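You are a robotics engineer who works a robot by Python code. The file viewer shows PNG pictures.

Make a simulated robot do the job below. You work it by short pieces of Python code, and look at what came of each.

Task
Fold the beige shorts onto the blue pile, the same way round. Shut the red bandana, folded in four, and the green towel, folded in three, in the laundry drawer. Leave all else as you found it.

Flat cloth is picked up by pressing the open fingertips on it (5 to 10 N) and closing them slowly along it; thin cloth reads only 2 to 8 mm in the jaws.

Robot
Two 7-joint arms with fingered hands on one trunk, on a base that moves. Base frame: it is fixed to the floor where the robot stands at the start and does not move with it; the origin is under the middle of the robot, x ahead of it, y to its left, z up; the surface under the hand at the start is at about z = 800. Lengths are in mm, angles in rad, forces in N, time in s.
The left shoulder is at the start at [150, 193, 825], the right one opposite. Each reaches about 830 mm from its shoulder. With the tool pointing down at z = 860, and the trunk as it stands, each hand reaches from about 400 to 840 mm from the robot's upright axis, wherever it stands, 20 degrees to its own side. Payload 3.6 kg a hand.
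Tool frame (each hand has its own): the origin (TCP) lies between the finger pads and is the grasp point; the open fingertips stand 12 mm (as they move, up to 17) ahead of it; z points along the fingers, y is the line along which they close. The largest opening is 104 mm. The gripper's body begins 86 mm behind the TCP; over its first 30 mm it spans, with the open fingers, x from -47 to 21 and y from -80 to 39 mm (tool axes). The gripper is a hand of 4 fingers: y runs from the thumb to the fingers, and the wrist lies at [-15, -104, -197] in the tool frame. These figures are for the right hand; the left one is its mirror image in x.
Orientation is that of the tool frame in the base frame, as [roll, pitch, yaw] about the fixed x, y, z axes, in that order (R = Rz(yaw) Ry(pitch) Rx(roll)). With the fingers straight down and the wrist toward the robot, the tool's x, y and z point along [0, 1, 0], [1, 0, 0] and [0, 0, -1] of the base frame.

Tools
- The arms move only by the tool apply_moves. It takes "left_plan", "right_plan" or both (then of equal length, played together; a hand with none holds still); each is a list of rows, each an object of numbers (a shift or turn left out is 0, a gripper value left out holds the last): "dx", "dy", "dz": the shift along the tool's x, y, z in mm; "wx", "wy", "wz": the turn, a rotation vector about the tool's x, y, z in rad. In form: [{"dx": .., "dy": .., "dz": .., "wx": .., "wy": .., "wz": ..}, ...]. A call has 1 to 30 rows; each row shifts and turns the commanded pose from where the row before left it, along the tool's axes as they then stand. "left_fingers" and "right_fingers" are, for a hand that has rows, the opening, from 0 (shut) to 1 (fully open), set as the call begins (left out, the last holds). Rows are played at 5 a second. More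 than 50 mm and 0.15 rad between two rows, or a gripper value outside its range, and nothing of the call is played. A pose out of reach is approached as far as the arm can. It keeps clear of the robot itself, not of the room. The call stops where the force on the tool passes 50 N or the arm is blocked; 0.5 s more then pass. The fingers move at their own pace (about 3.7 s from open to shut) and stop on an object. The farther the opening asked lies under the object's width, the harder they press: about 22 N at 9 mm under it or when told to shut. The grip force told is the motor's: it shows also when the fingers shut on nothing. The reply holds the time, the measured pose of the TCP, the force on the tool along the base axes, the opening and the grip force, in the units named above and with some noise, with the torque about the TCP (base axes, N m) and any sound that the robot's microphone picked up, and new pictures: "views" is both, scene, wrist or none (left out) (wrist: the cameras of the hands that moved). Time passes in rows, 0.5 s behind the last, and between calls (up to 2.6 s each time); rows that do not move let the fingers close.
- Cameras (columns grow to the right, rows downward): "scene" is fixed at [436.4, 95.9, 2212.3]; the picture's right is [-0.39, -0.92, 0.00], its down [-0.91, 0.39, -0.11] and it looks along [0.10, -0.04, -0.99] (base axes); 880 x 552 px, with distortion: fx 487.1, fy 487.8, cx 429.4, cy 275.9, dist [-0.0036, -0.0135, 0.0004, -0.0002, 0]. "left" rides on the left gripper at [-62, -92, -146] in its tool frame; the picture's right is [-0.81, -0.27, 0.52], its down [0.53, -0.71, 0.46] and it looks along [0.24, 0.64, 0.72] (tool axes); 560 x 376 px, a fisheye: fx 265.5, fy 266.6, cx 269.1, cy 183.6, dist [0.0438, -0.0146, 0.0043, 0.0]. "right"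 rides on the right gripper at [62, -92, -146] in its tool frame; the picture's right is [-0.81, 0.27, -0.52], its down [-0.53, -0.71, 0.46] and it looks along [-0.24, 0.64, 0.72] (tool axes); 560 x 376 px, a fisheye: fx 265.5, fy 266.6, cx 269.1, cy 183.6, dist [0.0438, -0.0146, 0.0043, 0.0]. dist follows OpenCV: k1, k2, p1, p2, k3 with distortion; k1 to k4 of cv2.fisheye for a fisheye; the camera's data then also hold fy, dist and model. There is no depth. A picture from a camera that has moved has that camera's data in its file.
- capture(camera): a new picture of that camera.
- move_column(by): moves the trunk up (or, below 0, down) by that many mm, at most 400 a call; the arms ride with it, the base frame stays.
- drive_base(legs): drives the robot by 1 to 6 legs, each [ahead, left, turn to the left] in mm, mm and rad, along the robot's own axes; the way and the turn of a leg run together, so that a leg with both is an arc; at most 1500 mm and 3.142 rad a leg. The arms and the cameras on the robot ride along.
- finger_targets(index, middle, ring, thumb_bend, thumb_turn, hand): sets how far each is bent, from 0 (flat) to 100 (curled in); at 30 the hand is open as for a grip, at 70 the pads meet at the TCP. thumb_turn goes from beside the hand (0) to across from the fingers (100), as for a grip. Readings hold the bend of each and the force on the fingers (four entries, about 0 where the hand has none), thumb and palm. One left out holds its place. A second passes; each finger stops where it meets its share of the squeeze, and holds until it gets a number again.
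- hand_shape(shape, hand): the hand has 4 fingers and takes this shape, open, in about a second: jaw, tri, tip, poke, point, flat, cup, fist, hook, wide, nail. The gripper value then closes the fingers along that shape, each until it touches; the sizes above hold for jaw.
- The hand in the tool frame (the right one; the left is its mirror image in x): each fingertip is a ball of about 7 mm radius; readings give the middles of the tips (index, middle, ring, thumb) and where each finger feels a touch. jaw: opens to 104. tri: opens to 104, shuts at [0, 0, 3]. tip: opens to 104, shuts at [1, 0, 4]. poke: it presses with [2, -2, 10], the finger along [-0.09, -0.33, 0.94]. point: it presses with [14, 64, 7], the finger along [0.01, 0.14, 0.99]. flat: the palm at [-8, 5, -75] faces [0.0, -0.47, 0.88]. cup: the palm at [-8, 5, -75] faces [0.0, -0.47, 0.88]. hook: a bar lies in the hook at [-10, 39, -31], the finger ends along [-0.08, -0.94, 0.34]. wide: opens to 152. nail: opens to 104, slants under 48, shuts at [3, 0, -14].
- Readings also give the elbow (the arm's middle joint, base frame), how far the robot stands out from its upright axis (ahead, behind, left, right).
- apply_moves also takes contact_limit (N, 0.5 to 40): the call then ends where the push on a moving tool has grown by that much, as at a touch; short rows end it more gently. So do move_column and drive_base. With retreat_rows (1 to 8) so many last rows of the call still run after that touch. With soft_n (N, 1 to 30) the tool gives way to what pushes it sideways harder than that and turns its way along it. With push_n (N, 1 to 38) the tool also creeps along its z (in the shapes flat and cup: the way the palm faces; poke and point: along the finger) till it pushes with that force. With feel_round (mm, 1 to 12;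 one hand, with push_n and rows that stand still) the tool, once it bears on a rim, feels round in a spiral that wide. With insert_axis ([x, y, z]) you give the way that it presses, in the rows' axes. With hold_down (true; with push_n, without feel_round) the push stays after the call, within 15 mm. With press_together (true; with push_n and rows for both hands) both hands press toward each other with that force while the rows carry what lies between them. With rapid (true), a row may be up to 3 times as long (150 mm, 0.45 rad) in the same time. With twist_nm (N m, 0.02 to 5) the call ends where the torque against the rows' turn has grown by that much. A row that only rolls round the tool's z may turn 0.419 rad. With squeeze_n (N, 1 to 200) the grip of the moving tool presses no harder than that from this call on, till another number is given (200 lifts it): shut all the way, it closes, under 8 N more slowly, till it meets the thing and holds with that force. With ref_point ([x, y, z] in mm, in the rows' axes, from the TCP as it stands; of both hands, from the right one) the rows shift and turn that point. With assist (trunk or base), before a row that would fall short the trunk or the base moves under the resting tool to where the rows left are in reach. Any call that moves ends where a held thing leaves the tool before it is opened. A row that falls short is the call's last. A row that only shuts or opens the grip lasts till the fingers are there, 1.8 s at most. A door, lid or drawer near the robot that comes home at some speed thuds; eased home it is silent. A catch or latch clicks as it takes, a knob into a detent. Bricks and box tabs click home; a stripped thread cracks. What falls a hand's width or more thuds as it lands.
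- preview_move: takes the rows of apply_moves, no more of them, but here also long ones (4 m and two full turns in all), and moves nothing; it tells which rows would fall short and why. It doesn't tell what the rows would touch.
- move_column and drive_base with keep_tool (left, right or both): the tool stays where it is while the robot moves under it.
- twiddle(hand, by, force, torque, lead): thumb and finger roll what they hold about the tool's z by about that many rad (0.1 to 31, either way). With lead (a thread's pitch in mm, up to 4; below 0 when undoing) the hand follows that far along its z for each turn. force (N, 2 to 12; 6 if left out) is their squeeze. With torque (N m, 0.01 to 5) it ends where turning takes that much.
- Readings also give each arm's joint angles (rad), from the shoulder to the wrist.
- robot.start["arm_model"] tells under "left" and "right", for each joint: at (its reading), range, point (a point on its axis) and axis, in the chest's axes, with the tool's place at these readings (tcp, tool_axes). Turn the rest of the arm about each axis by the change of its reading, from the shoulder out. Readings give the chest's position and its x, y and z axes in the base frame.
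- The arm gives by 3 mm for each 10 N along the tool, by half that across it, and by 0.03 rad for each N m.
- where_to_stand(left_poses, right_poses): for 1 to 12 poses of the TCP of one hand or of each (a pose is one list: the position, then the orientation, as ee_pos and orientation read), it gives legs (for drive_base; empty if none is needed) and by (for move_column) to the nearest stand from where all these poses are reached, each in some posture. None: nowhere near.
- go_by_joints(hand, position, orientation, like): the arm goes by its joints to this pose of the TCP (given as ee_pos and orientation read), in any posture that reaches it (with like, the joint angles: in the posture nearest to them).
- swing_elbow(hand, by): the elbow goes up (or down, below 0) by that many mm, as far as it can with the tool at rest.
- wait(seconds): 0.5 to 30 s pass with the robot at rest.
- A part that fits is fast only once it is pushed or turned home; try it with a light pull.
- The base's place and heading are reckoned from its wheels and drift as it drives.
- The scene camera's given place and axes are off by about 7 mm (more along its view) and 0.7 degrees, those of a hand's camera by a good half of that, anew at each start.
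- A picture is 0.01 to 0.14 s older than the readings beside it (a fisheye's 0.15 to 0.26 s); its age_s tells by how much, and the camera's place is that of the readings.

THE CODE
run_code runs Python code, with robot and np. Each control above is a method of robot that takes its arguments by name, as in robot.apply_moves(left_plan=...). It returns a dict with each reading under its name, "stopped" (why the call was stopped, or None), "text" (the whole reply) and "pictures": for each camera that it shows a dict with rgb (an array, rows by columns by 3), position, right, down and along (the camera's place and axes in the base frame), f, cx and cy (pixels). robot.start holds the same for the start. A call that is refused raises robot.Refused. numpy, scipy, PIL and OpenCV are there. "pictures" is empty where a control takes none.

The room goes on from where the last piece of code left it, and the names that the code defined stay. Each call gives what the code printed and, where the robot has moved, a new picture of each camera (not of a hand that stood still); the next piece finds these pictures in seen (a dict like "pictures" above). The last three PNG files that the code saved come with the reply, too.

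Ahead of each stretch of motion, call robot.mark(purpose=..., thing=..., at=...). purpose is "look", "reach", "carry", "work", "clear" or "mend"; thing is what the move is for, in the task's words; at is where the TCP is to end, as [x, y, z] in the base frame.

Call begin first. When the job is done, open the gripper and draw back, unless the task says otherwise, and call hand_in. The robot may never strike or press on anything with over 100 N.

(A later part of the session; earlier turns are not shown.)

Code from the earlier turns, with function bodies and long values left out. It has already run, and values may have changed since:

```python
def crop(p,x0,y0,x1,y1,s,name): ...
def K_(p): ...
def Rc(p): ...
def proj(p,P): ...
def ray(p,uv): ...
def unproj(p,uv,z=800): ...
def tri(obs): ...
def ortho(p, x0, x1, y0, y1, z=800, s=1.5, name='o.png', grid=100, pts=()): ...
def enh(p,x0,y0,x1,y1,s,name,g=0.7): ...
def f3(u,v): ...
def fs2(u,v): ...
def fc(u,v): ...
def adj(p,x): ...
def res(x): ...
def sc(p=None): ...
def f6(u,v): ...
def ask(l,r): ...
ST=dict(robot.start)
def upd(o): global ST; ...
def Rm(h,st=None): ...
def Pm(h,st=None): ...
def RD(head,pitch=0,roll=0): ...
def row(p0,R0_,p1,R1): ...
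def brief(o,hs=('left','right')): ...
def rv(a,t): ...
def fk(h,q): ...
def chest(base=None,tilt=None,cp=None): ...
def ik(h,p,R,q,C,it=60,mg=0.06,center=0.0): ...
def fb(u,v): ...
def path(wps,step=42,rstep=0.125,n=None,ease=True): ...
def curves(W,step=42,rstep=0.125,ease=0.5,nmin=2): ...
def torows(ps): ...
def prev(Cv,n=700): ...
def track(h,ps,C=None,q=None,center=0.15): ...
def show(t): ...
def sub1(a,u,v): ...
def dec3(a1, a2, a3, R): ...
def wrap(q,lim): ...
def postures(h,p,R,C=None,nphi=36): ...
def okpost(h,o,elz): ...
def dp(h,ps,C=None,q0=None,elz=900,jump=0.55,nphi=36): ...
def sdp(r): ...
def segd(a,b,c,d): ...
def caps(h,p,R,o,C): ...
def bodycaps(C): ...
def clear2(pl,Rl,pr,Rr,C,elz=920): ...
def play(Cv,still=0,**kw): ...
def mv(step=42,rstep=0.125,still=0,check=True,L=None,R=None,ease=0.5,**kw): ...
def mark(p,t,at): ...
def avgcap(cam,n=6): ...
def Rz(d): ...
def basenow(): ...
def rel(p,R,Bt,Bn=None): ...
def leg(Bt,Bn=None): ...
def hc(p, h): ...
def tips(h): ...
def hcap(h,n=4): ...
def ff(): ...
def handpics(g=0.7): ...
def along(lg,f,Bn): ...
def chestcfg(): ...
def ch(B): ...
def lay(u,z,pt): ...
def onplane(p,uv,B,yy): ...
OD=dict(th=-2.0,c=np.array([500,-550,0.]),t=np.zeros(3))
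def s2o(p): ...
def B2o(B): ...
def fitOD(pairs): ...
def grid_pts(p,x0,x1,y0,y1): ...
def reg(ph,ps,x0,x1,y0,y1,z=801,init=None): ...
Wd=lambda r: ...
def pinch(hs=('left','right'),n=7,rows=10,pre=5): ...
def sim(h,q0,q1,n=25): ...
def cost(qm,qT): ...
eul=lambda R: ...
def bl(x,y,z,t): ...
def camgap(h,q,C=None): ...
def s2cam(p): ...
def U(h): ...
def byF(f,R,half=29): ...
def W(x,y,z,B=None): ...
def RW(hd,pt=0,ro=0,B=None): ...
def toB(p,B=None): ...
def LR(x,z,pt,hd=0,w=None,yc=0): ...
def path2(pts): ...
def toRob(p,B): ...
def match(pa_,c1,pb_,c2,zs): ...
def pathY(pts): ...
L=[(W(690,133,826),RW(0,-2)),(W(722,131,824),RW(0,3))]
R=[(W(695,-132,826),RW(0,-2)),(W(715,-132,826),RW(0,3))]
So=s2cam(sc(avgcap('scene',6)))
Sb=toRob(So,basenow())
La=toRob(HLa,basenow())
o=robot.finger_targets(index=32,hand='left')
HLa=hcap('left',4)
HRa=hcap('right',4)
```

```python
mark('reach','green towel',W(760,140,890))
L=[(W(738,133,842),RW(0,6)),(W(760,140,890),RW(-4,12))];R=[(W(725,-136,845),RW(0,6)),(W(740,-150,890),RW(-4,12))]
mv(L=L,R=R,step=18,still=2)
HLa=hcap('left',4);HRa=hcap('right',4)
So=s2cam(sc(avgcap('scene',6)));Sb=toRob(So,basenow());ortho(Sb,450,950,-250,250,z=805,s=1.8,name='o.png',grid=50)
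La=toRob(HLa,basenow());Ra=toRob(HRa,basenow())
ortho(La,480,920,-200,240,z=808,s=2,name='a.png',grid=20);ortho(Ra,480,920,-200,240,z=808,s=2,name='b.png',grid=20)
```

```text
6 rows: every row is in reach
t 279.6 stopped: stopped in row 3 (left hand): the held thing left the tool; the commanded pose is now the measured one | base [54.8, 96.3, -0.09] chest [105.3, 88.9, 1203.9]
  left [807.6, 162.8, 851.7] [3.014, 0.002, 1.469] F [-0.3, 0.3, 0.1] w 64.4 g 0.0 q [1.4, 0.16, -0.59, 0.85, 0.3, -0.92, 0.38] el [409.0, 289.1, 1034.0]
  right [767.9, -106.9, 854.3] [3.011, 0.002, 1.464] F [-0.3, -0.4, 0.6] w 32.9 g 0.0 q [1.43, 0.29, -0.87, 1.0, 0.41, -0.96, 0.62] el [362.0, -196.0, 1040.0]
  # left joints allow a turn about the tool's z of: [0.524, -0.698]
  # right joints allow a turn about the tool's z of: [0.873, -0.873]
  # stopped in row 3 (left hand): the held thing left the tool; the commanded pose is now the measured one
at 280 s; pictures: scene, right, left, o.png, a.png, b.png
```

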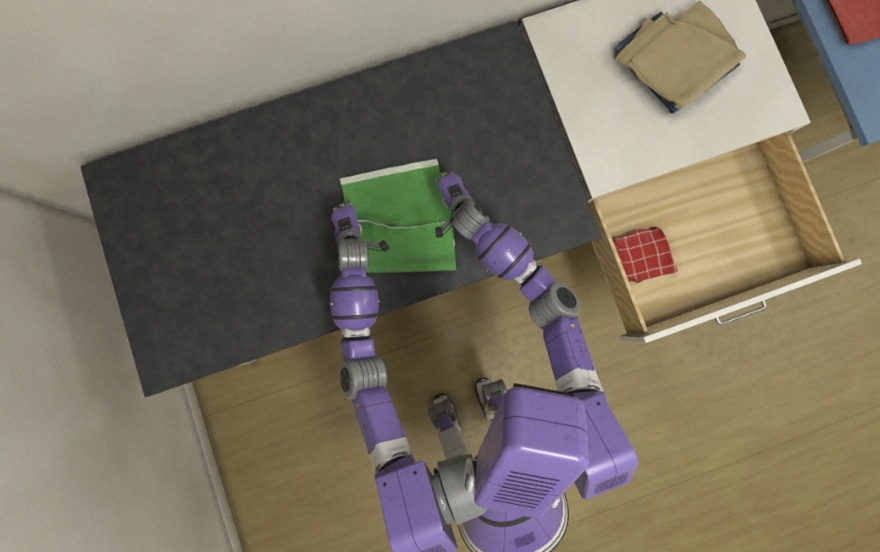

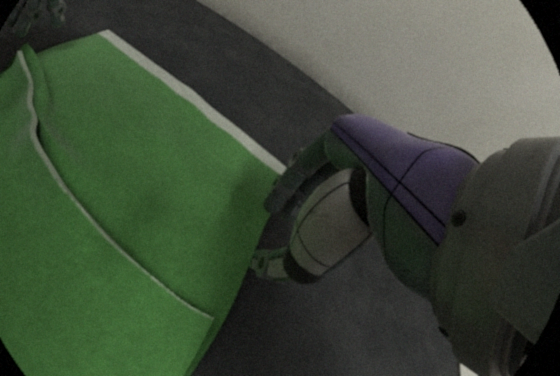

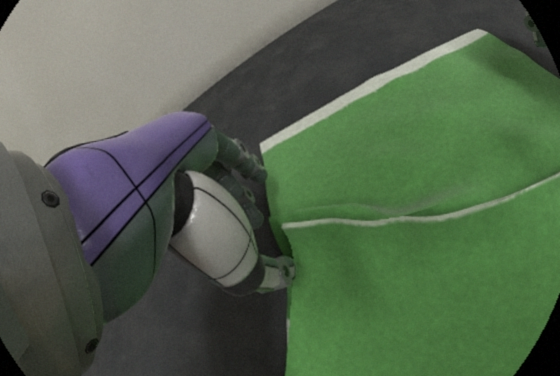

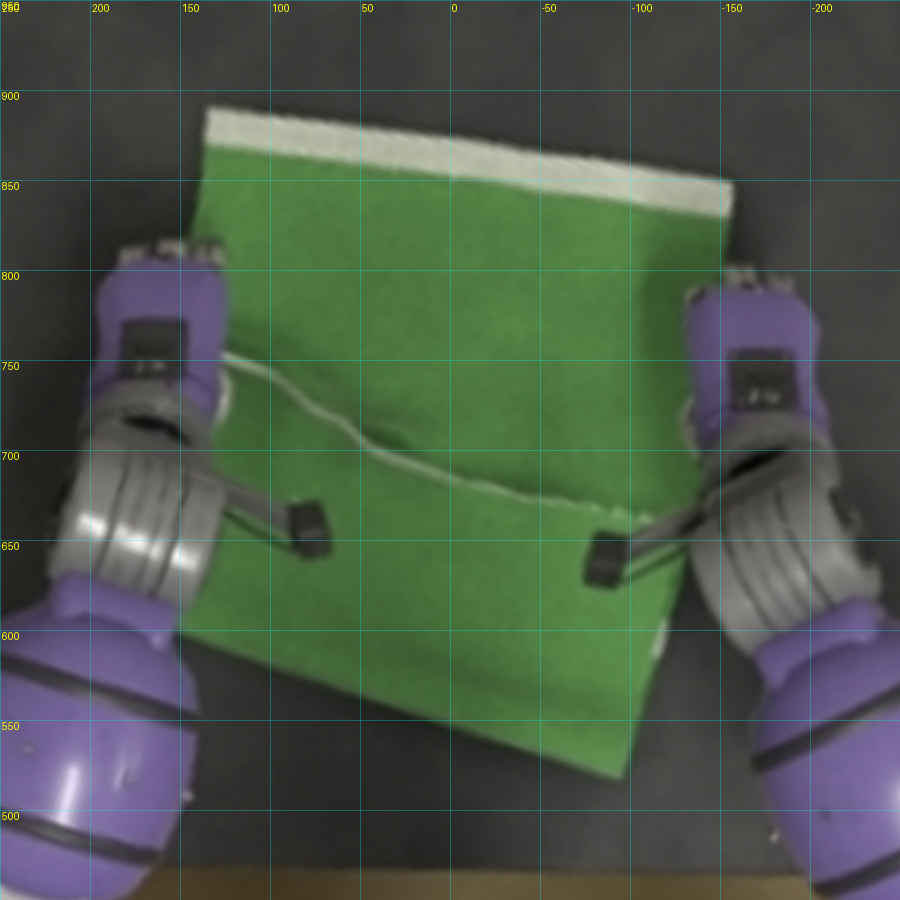

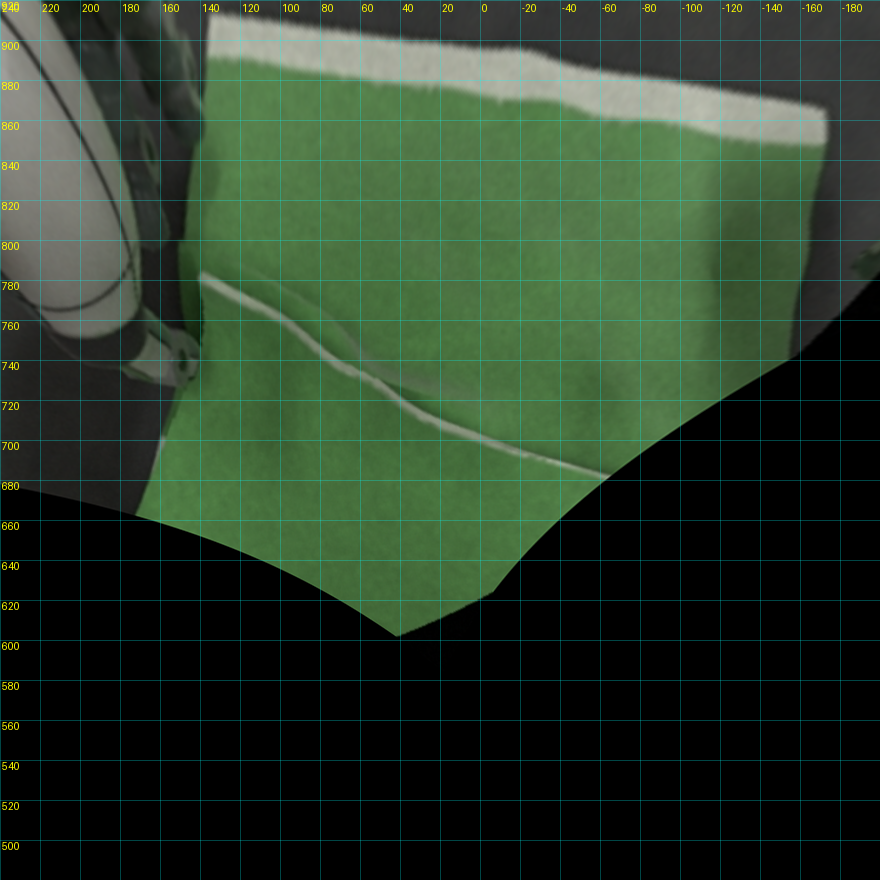

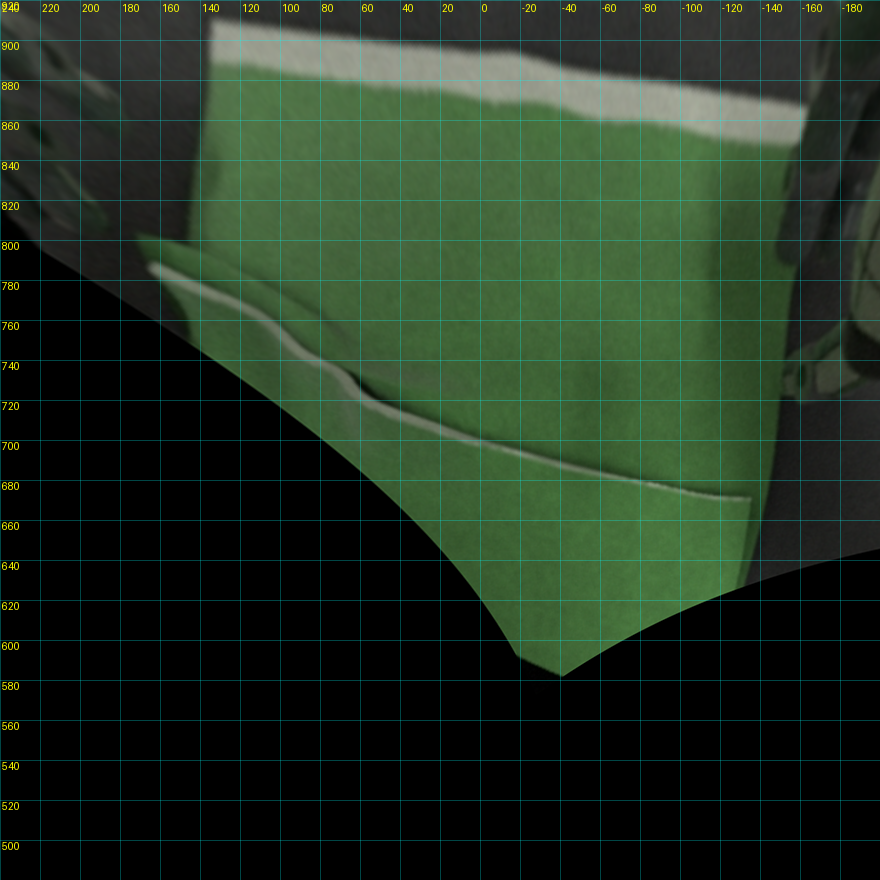

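```python
HLa=hcap('left',4);HRa=hcap('right',4)
upd(robot.capture(camera='left'));print(toB(Pm('left')),toB(Pm('right')))
La=toRob(HLa,basenow());Ra=toRob(HRa,basenow())
ortho(La,560,920,-200,240,z=805,s=2,name='a.png',grid=20);ortho(Ra,560,920,-200,240,z=805,s=2,name='b.png',grid=20)
enh(HRa,0,20,160,200,6,'c.png',0.6)
```

```text
[743.77629389 133.89142858 851.7       ] [ 728.47721511 -138.28520191  854.3       ]
at 280 s; pictures: a.png, b.png, c.png
```

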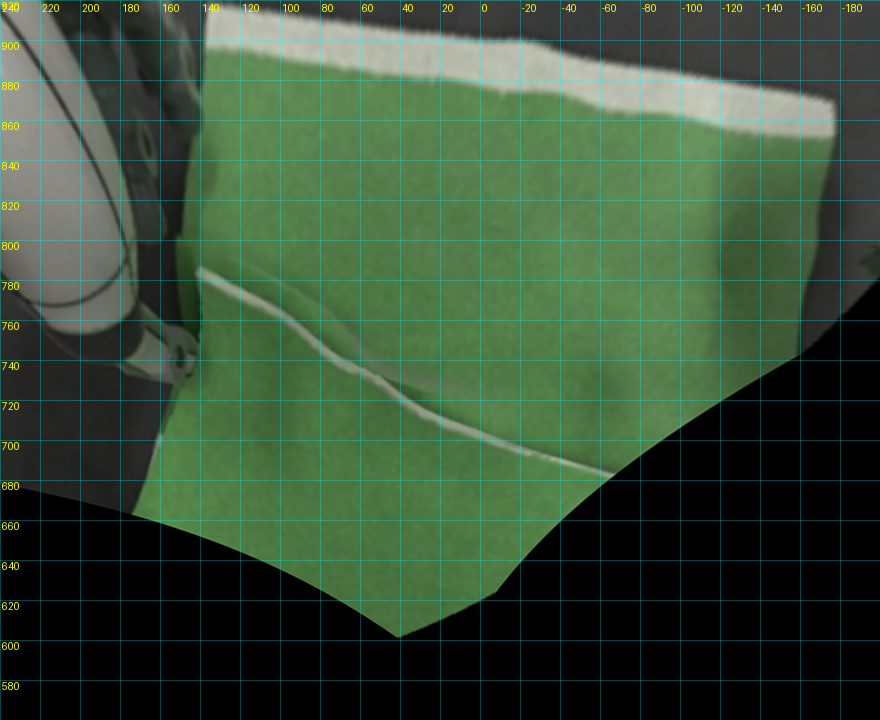

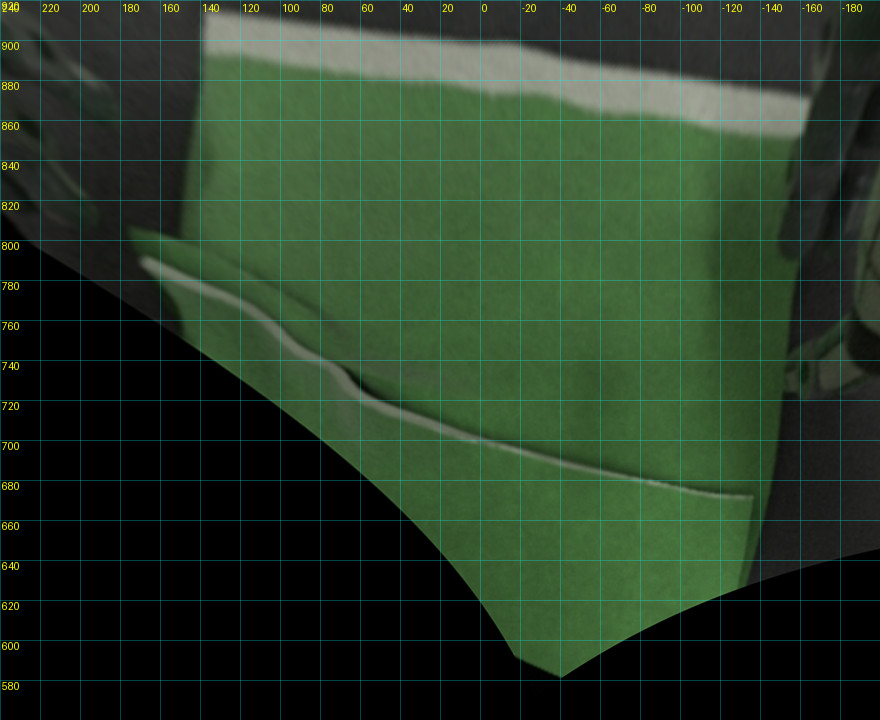

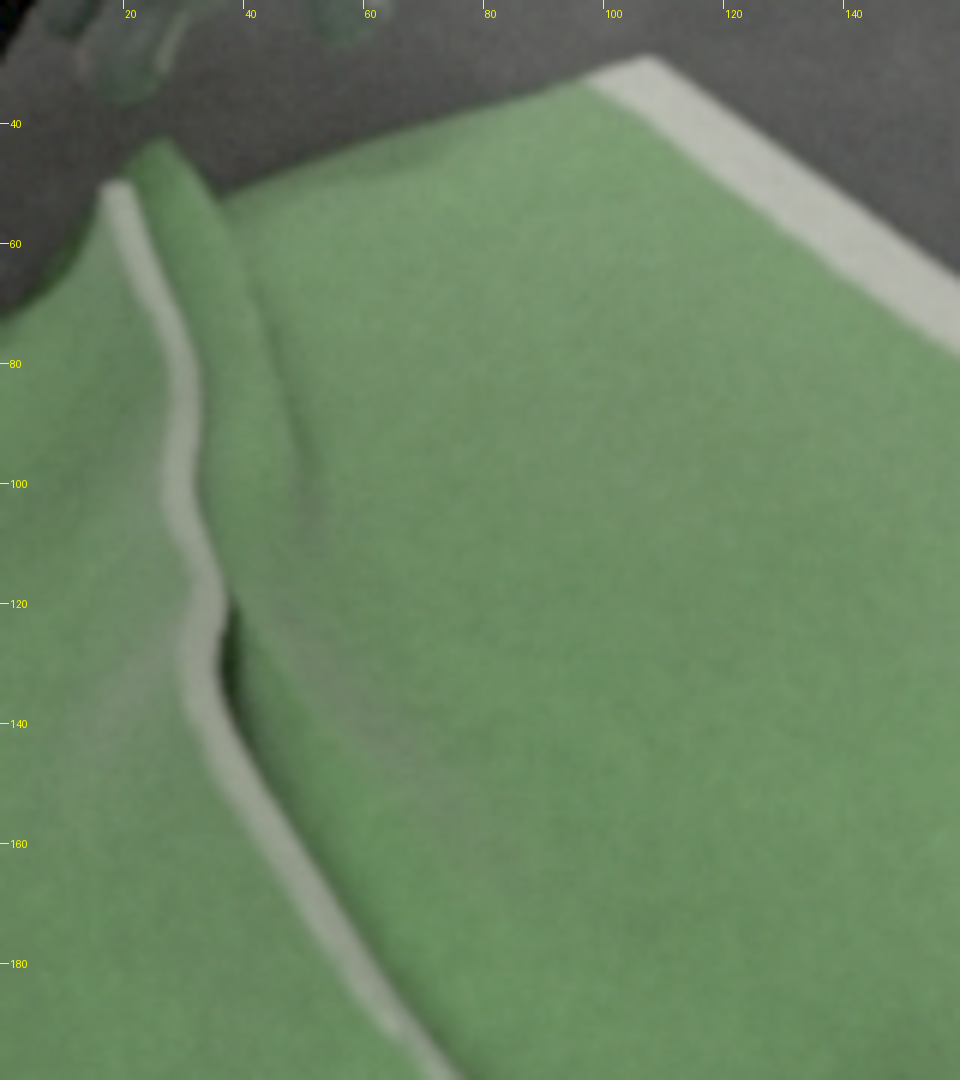

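```python
B9=basenow()
TW={k:W(*v,0) for k,v in dict(FL=(890,134),FR=(849,-156),NR=(517,-95),NL=(611,187)).items()}
q=W(208,148,0);B10=(q[0],q[1],B9[2]-16);print(B10,leg(B10))
mark('reach','green towel',W(867,101,815))
o=robot.drive_base(legs=[leg(B10)],keep_tool='both');brief(o)
So=s2cam(sc(avgcap('scene',6)));Sb=toRob(So,basenow());ortho(Sb,300,800,-250,250,z=805,s=1.8,name='o.png',grid=50)
HLa=hcap('left',4);HRa=hcap('right',4)
La=toRob(HLa,basenow());Ra=toRob(HRa,basenow())
ortho(La,400,760,-220,220,z=804,s=2,name='a.png',grid=20);ortho(Ra,400,760,-220,220,z=804,s=2,name='b.png',grid=20)
```

```text
(np.float64(275.26019374780043), np.float64(225.0062662525889), np.float64(-21.15662015617741)) [185.98185256584645, 176.07924766953175, -0.2792526803190927]
t 285.3 stopped: None | base [280.6, 225.5, -0.354] chest [321.9, 207.5, 1204.2]
  left [807.5, 171.8, 851.3] [3.012, 0.005, 1.479] F [-0.1, 0.2, 0.3] w 64.8 g 0.1 q [0.78, 0.37, -0.58, 2.03, -0.09, -1.58, 0.87] el [551.0, 433.0, 923.0]
  right [771.1, -98.8, 854.3] [3.014, 0.0, 1.477] F [-0.1, -0.1, 0.9] w 32.9 g 0.1 q [1.12, 0.68, -0.86, 1.79, 0.5, -1.08, 0.62] el [374.0, -208.0, 1006.0]
at 285 s; pictures: scene, right, left, o.png, a.png, b.png
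```

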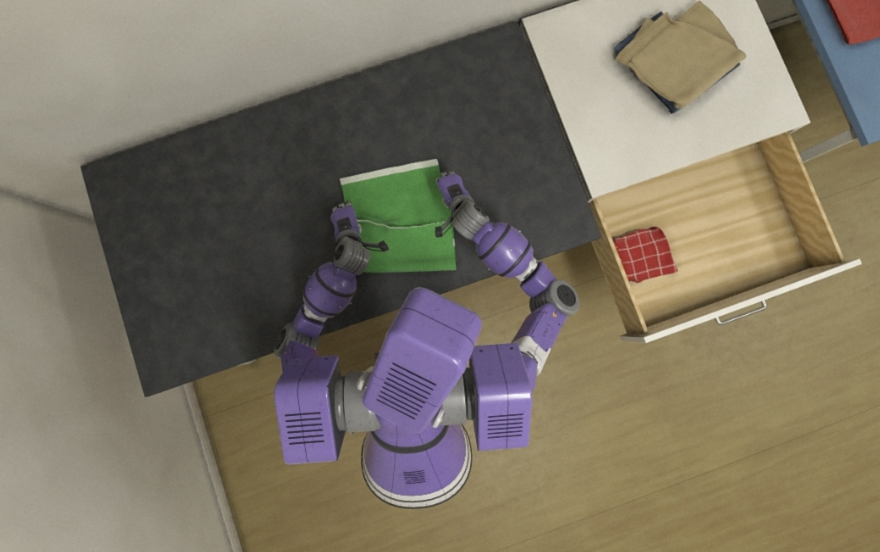

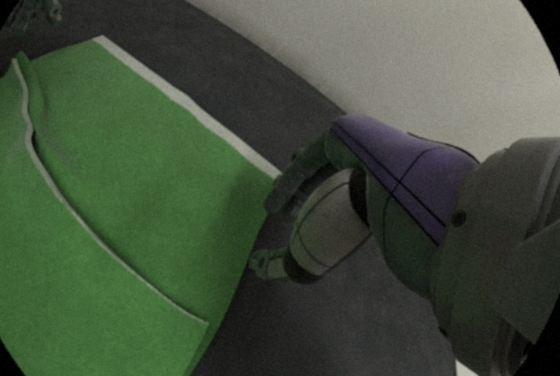

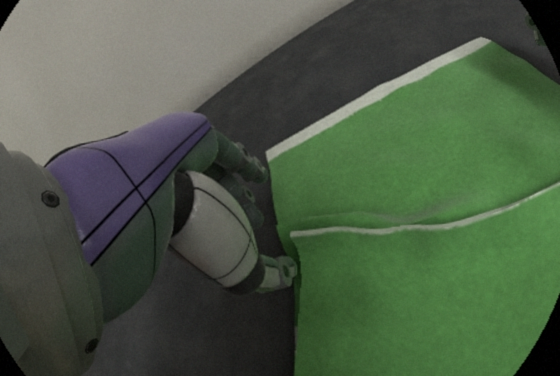

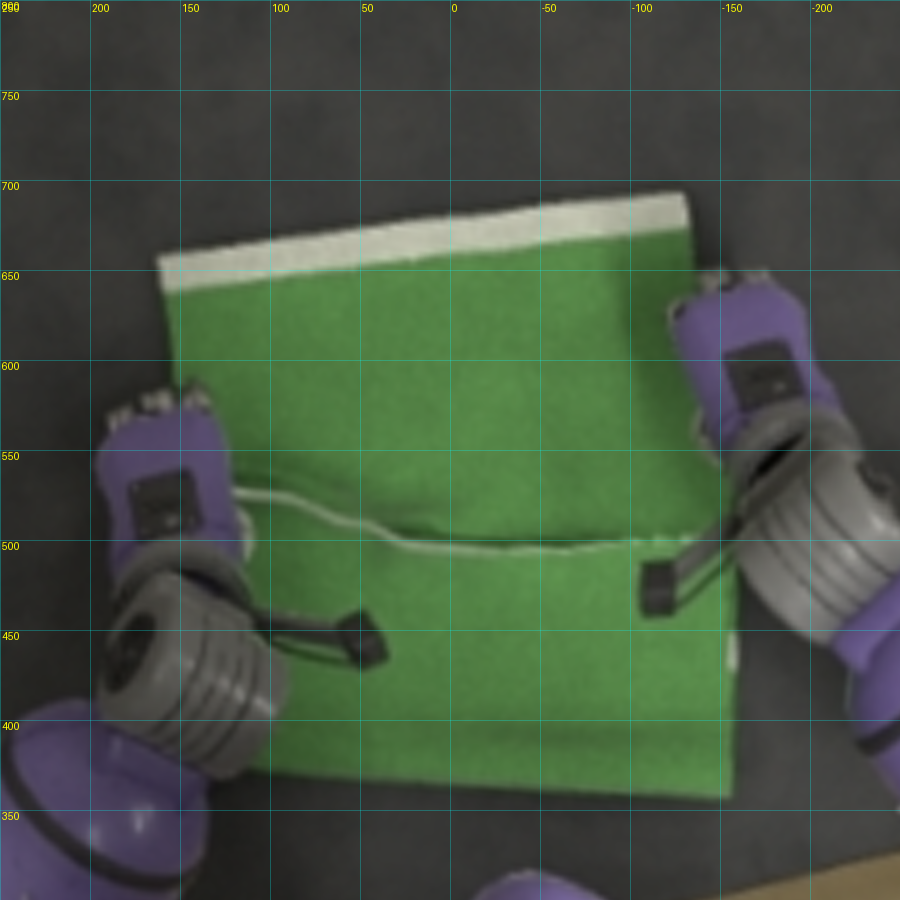

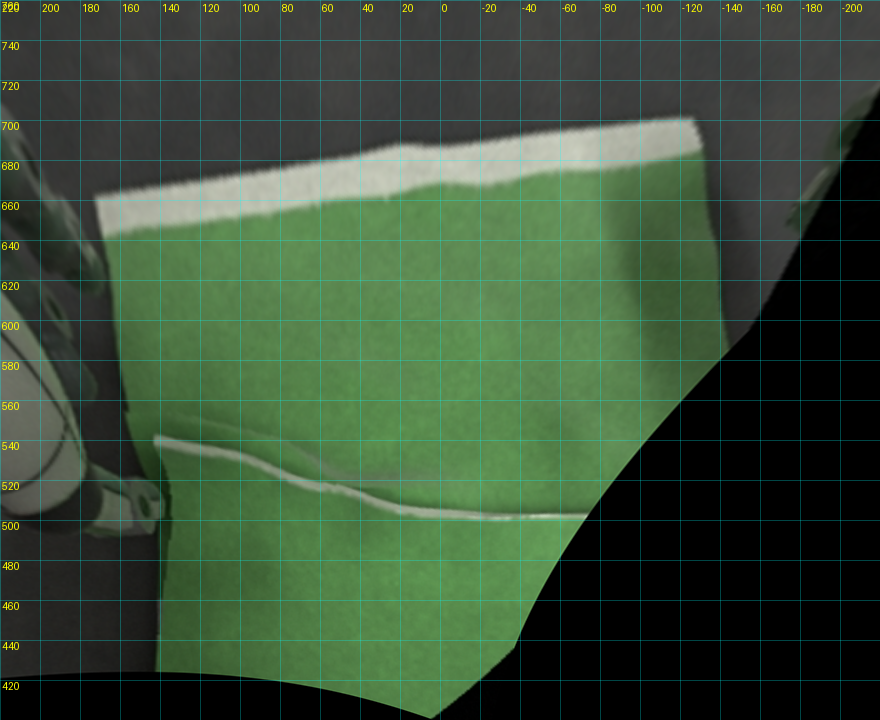

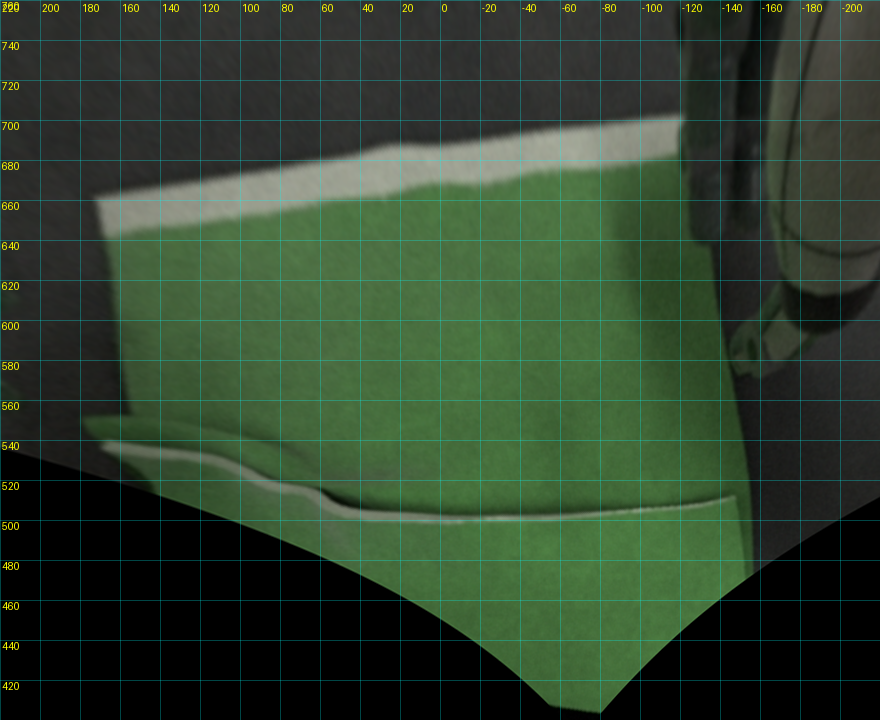

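```python
def o2s(p): return (Rz(-OD['th'])@(np.array([p[0],p[1],0.])-OD['c']-OD['t'])+OD['c'])[:2]
fitOD([(o2s(W(657,163,0)),W(662,172,0)[:2]),(o2s(W(694,-131,0)),W(702,-127,0)[:2]),(o2s(W(501,-140,0)),W(510,-136,0)[:2])])
Rp=RW(7.6,-2)
L=[(W(560,136,875),RW(12,5)),(W(630,134,855),RW(8,0)),(W(649.4,134,818),Rp)]
R=[(W(620,-118,868),RW(12,5)),(W(668,-97,850),RW(8,0)),(W(679.9,-93.6,818),Rp)]
mark('reach','green towel',L[-1][0])
mv(L=L,R=R,step=24,still=1,left_fingers=0.45,right_fingers=0.45)
HLb,HRb=handpics()
```

```text
OD -1.86 [836.  -1.] [ 20. -19.] [[-1.0, -3.0], [1.0, 2.0], [-0.0, 1.0]]
9 rows: every row is in reach
t 287.6 stopped: None | base [280.6, 225.5, -0.354] chest [322.0, 207.0, 1204.2]
  left [935.8, 125.6, 817.8] [-3.101, 0.003, 1.351] F [-0.1, 0.0, 0.4] w 46.2 g 0.0 q [1.16, 0.21, -0.52, 1.24, 0.18, -1.28, 0.56] el [631.0, 352.0, 979.0]
  right [885.9, -97.7, 818.3] [-3.105, -0.002, 1.351] F [-0.4, 0.0, 0.8] w 46.5 g 0.0 q [1.4, 0.24, -0.9, 0.99, 0.56, -1.04, 0.46] el [500.0, -120.0, 1032.0]
  # left joints allow a turn about the tool's z of: [1.222, -1.047]
  # right joints allow a turn about the tool's z of: [1.047, -0.698]
at 288 s; pictures: scene, right, left, a.png, b.png
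```

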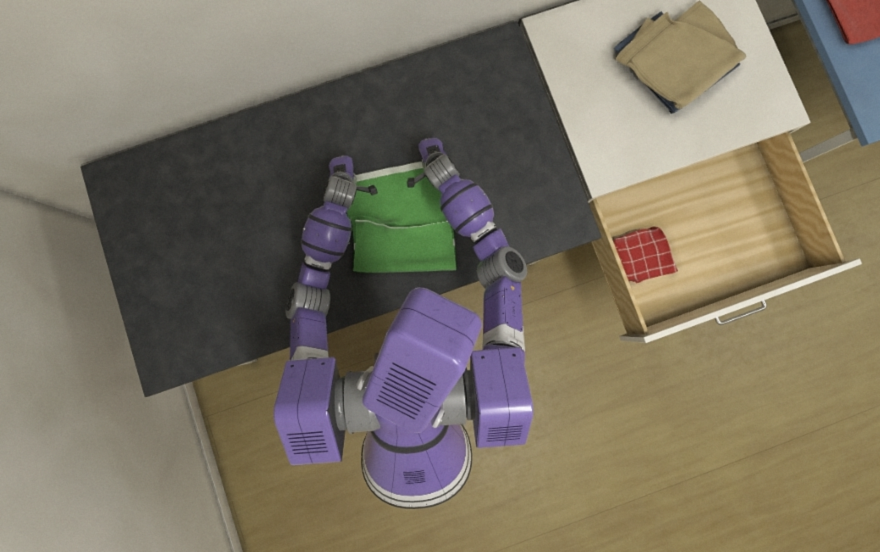

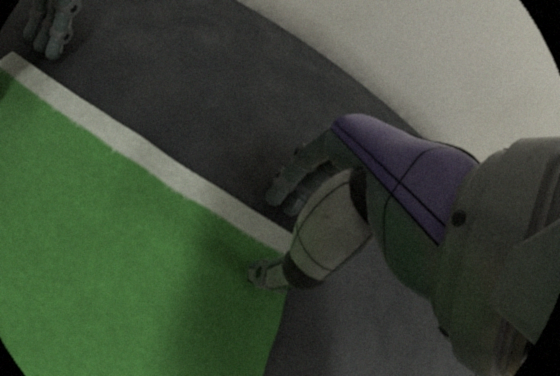

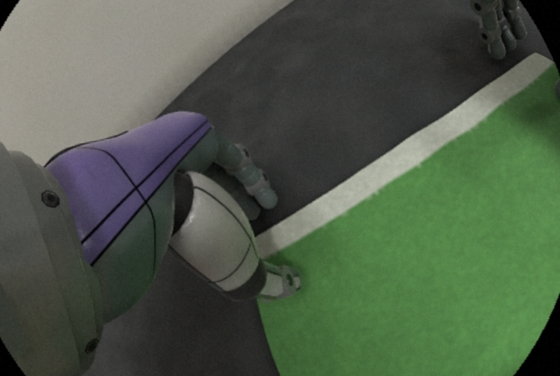

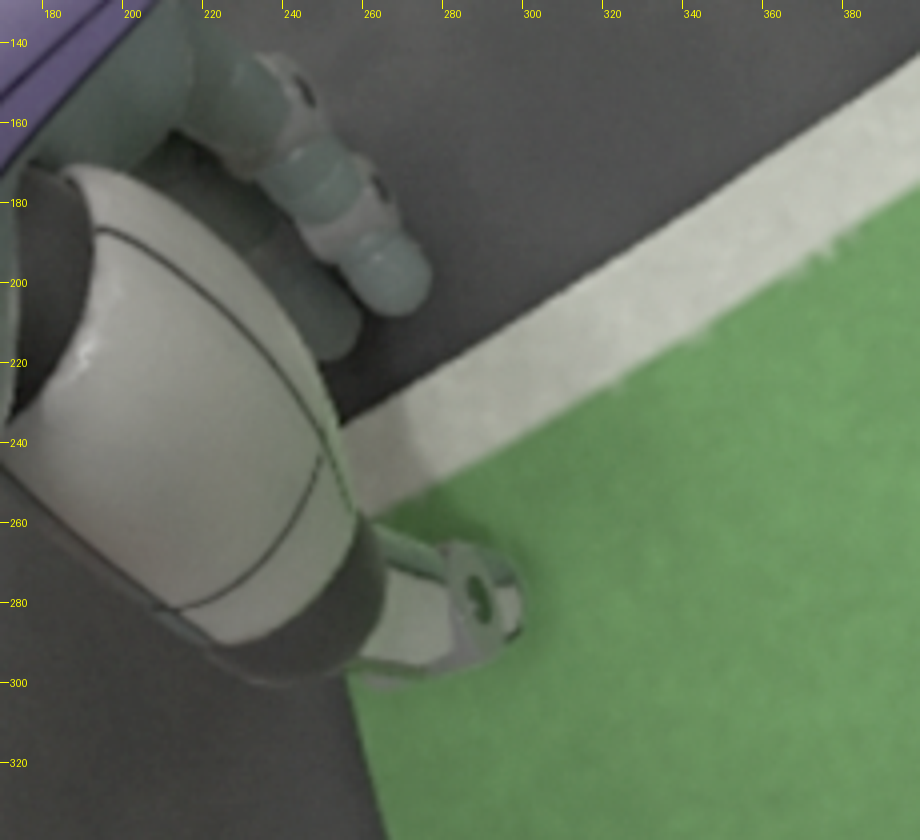

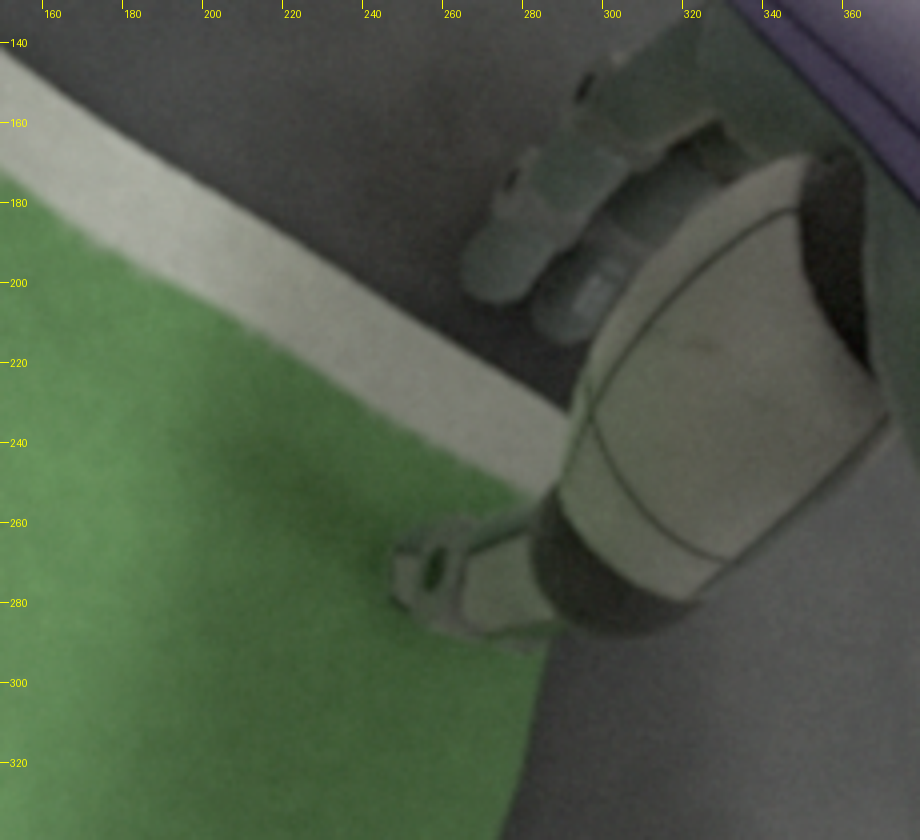

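```python
o=pinch(n=8,rows=12,pre=4)
HLb,HRb=handpics()
```

```text
t 288.9 stopped: None | base [280.6, 225.5, -0.354] chest [320.8, 207.5, 1204.4]
  left [935.7, 125.8, 813.0] [-3.108, 0.005, 1.353] F [0.9, 0.4, 8.1] w 46.9 g 0.2 q [1.16, 0.21, -0.52, 1.23, 0.17, -1.26, 0.57] el [629.0, 352.0, 978.0]
  right [885.7, -97.8, 812.9] [-3.112, -0.004, 1.351] F [-0.4, -0.4, 8.8] w 47.6 g 0.1 q [1.4, 0.24, -0.9, 0.97, 0.55, -1.01, 0.46] el [499.0, -118.0, 1030.0]
  # left joints allow a turn about the tool's z of: [1.222, -1.047]
  # right joints allow a turn about the tool's z of: [0.873, -0.698]
t 294.0 stopped: None | base [280.6, 225.5, -0.354] chest [320.7, 207.3, 1204.2]
  left [934.7, 125.4, 812.8] [-3.103, 0.005, 1.351] F [-0.8, 0.0, 7.0] w 0.0 g 21.9 q [1.16, 0.21, -0.52, 1.23, 0.18, -1.26, 0.57] el [629.0, 352.0, 978.0]
  right [885.5, -98.1, 813.2] [-3.108, -0.002, 1.351] F [-1.1, -1.0, 8.0] w 0.0 g 21.7 q [1.4, 0.23, -0.9, 0.97, 0.55, -1.02, 0.45] el [500.0, -118.0, 1030.0]
  # left joints allow a turn about the tool's z of: [1.222, -1.047]
  # right joints allow a turn about the tool's z of: [0.873, -0.698]
at 294 s; pictures: scene, right, left, a.png, b.png
```

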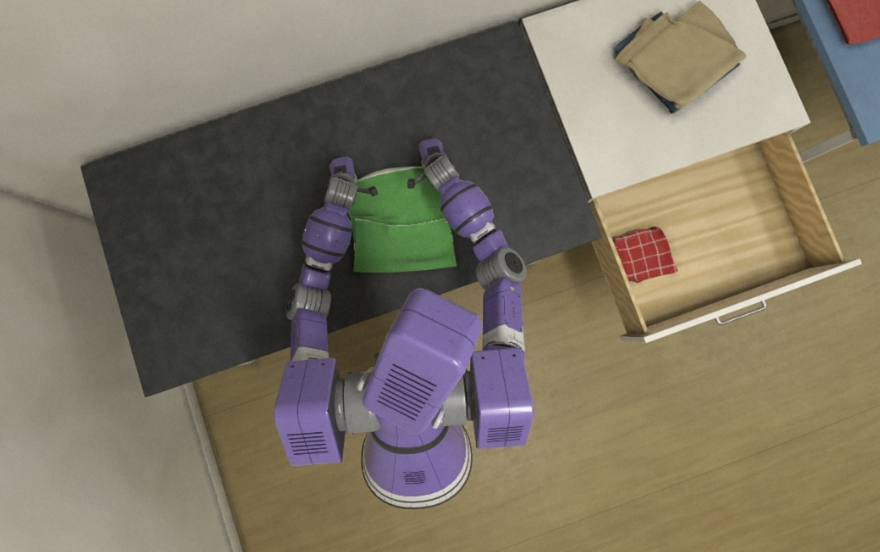

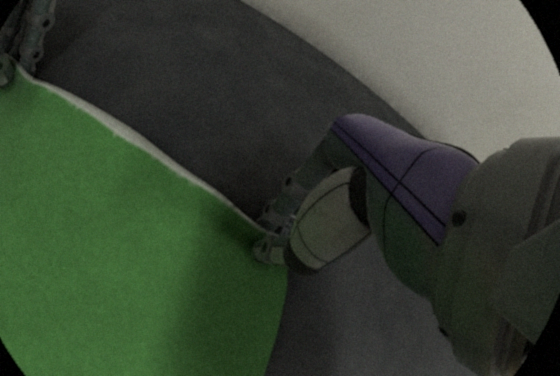

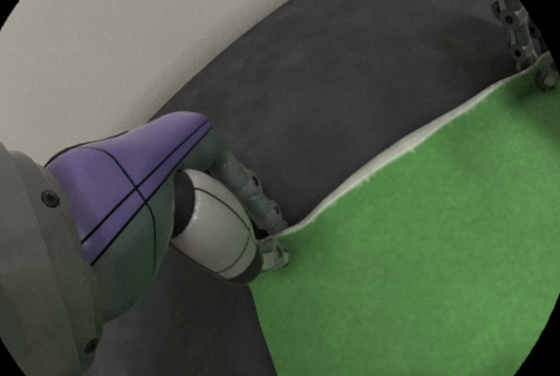

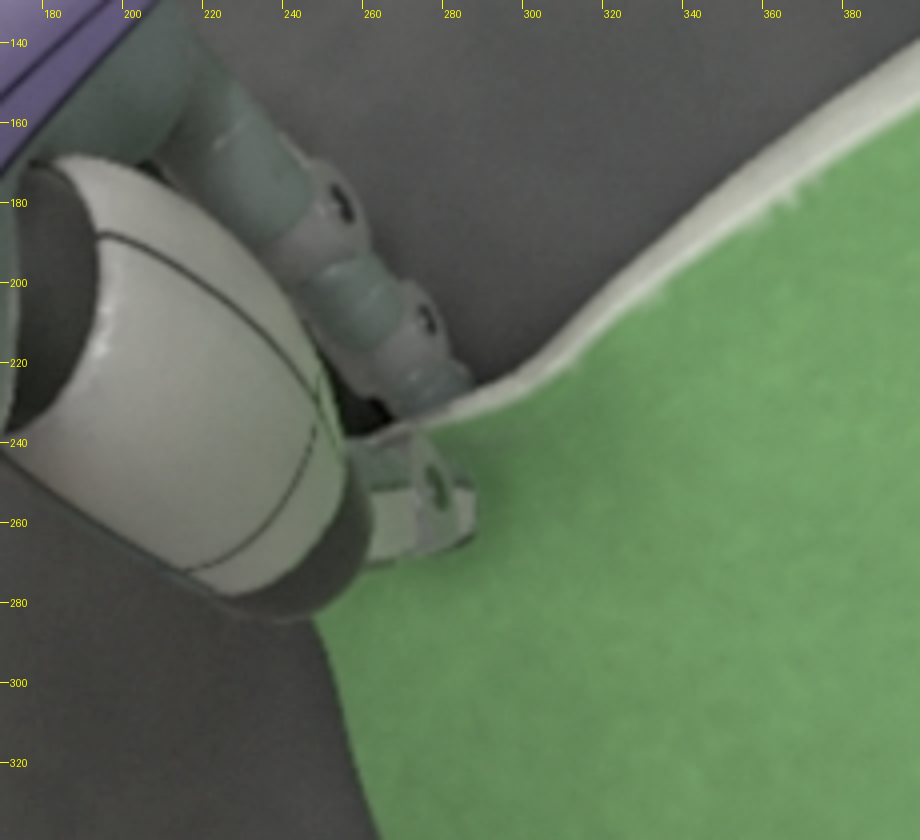

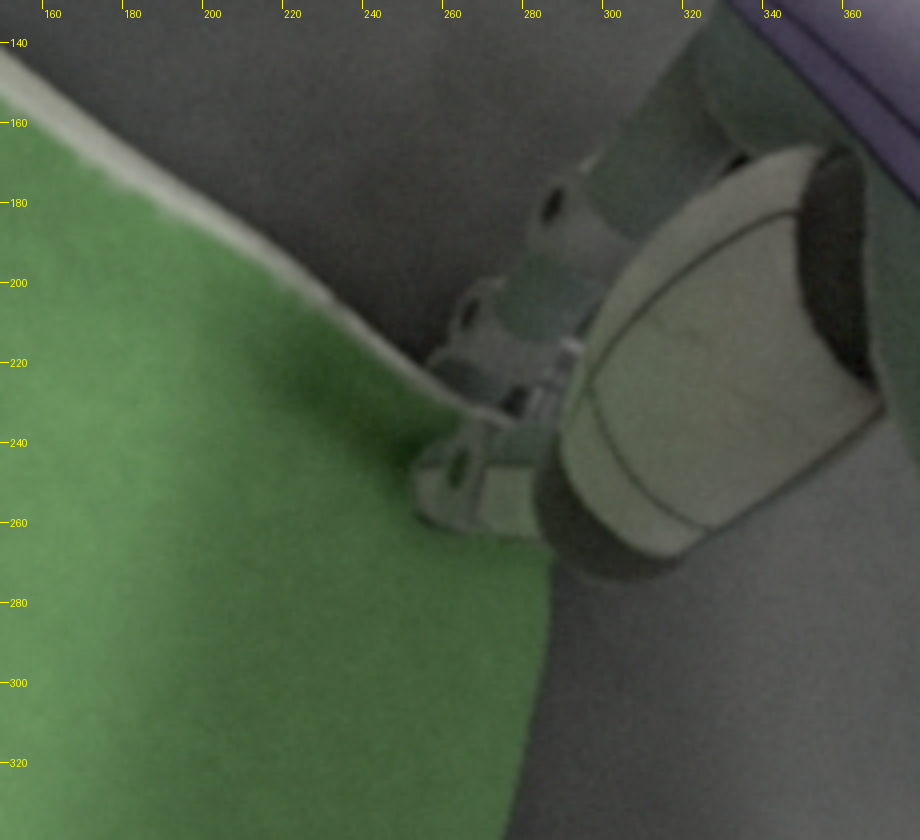

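```python
So=s2cam(sc(avgcap('scene',8)));Sb=toRob(So,basenow());ortho(Sb,320,760,-220,220,z=808,s=2.2,name='o.png',grid=20)
print(toB(Pm('left')),toB(Pm('right')))
```

```text
[648.24154026 132.85226936 812.8       ] [679.56909847 -93.84460776 813.2       ]
at 294 s; pictures: o.png
```

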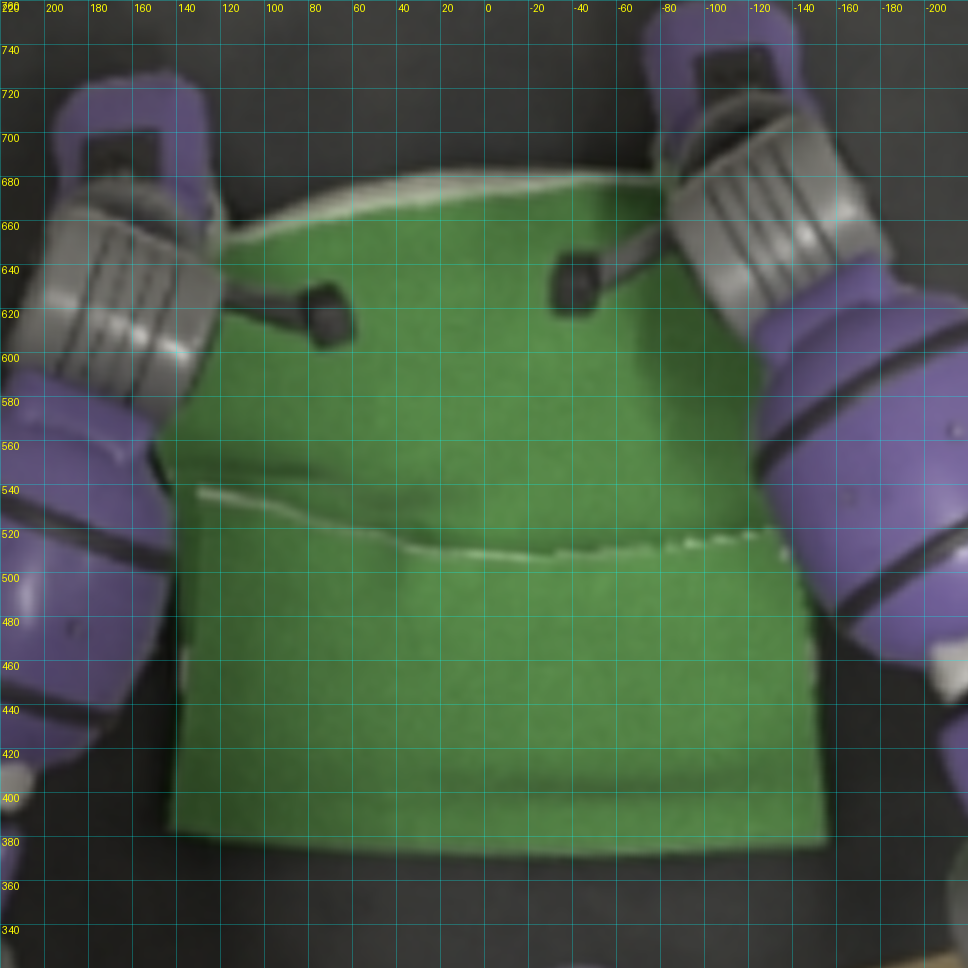

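```python
def LR2(x,z,pt,yc=-10,w=114,hd=0,dl=0): return (W(x+dl,yc+w,z),RW(hd,pt)),(W(x,yc-w,z),RW(hd,pt))
def pth(pts):
    q=[LR2(*p) for p in pts];return [a for a,b in q],[b for a,b in q]
Q1=[(684,826,0,5,114.5,4,-14),(691,845,6,-8,114.5,0,1),(668,885,14,-9,114.5,0,1)]
Q2=[(605,925,26,-8),(535,925,36,-7),(470,897,44,-6),(425,860,50,-6),(412,845,50,-6)]
L,R=pth(Q1+Q2);t=prev(curves({'left':L,'right':R}))
if 'fall short' not in t:
    mark('work','green towel',L[-1][0])
    L,R=pth(Q1);mv(L=L,R=R,step=15,still=2)
    So=s2cam(sc(avgcap('scene',6)));Sb=toRob(So,basenow());ortho(Sb,320,760,-220,220,z=808,s=2.2,name='o.png',grid=20)
```

```text
11 rows: every row is in reach
9 rows: every row is in reach
t 296.3 stopped: None | base [280.6, 225.5, -0.354] chest [322.1, 207.0, 1204.2]
  left [945.1, 93.4, 880.7] [2.895, -0.003, 1.219] F [-0.3, 0.0, 0.2] w 0.0 g 22.2 q [1.11, 0.24, -0.54, 1.47, 0.09, -1.15, 0.55] el [622.0, 365.0, 969.0]
  right [863.9, -122.0, 880.0] [2.901, 0.007, 1.213] F [-0.2, 0.0, 0.4] w 0.0 g 22.4 q [1.25, 0.43, -0.84, 1.48, 0.24, -1.11, 0.79] el [444.0, -162.0, 1007.0]
  # left joints allow a turn about the tool's z of: [1.745, -1.571]
  # right joints allow a turn about the tool's z of: [1.745, -1.745]
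at 296 s; pictures: scene, right, left, o.png
```

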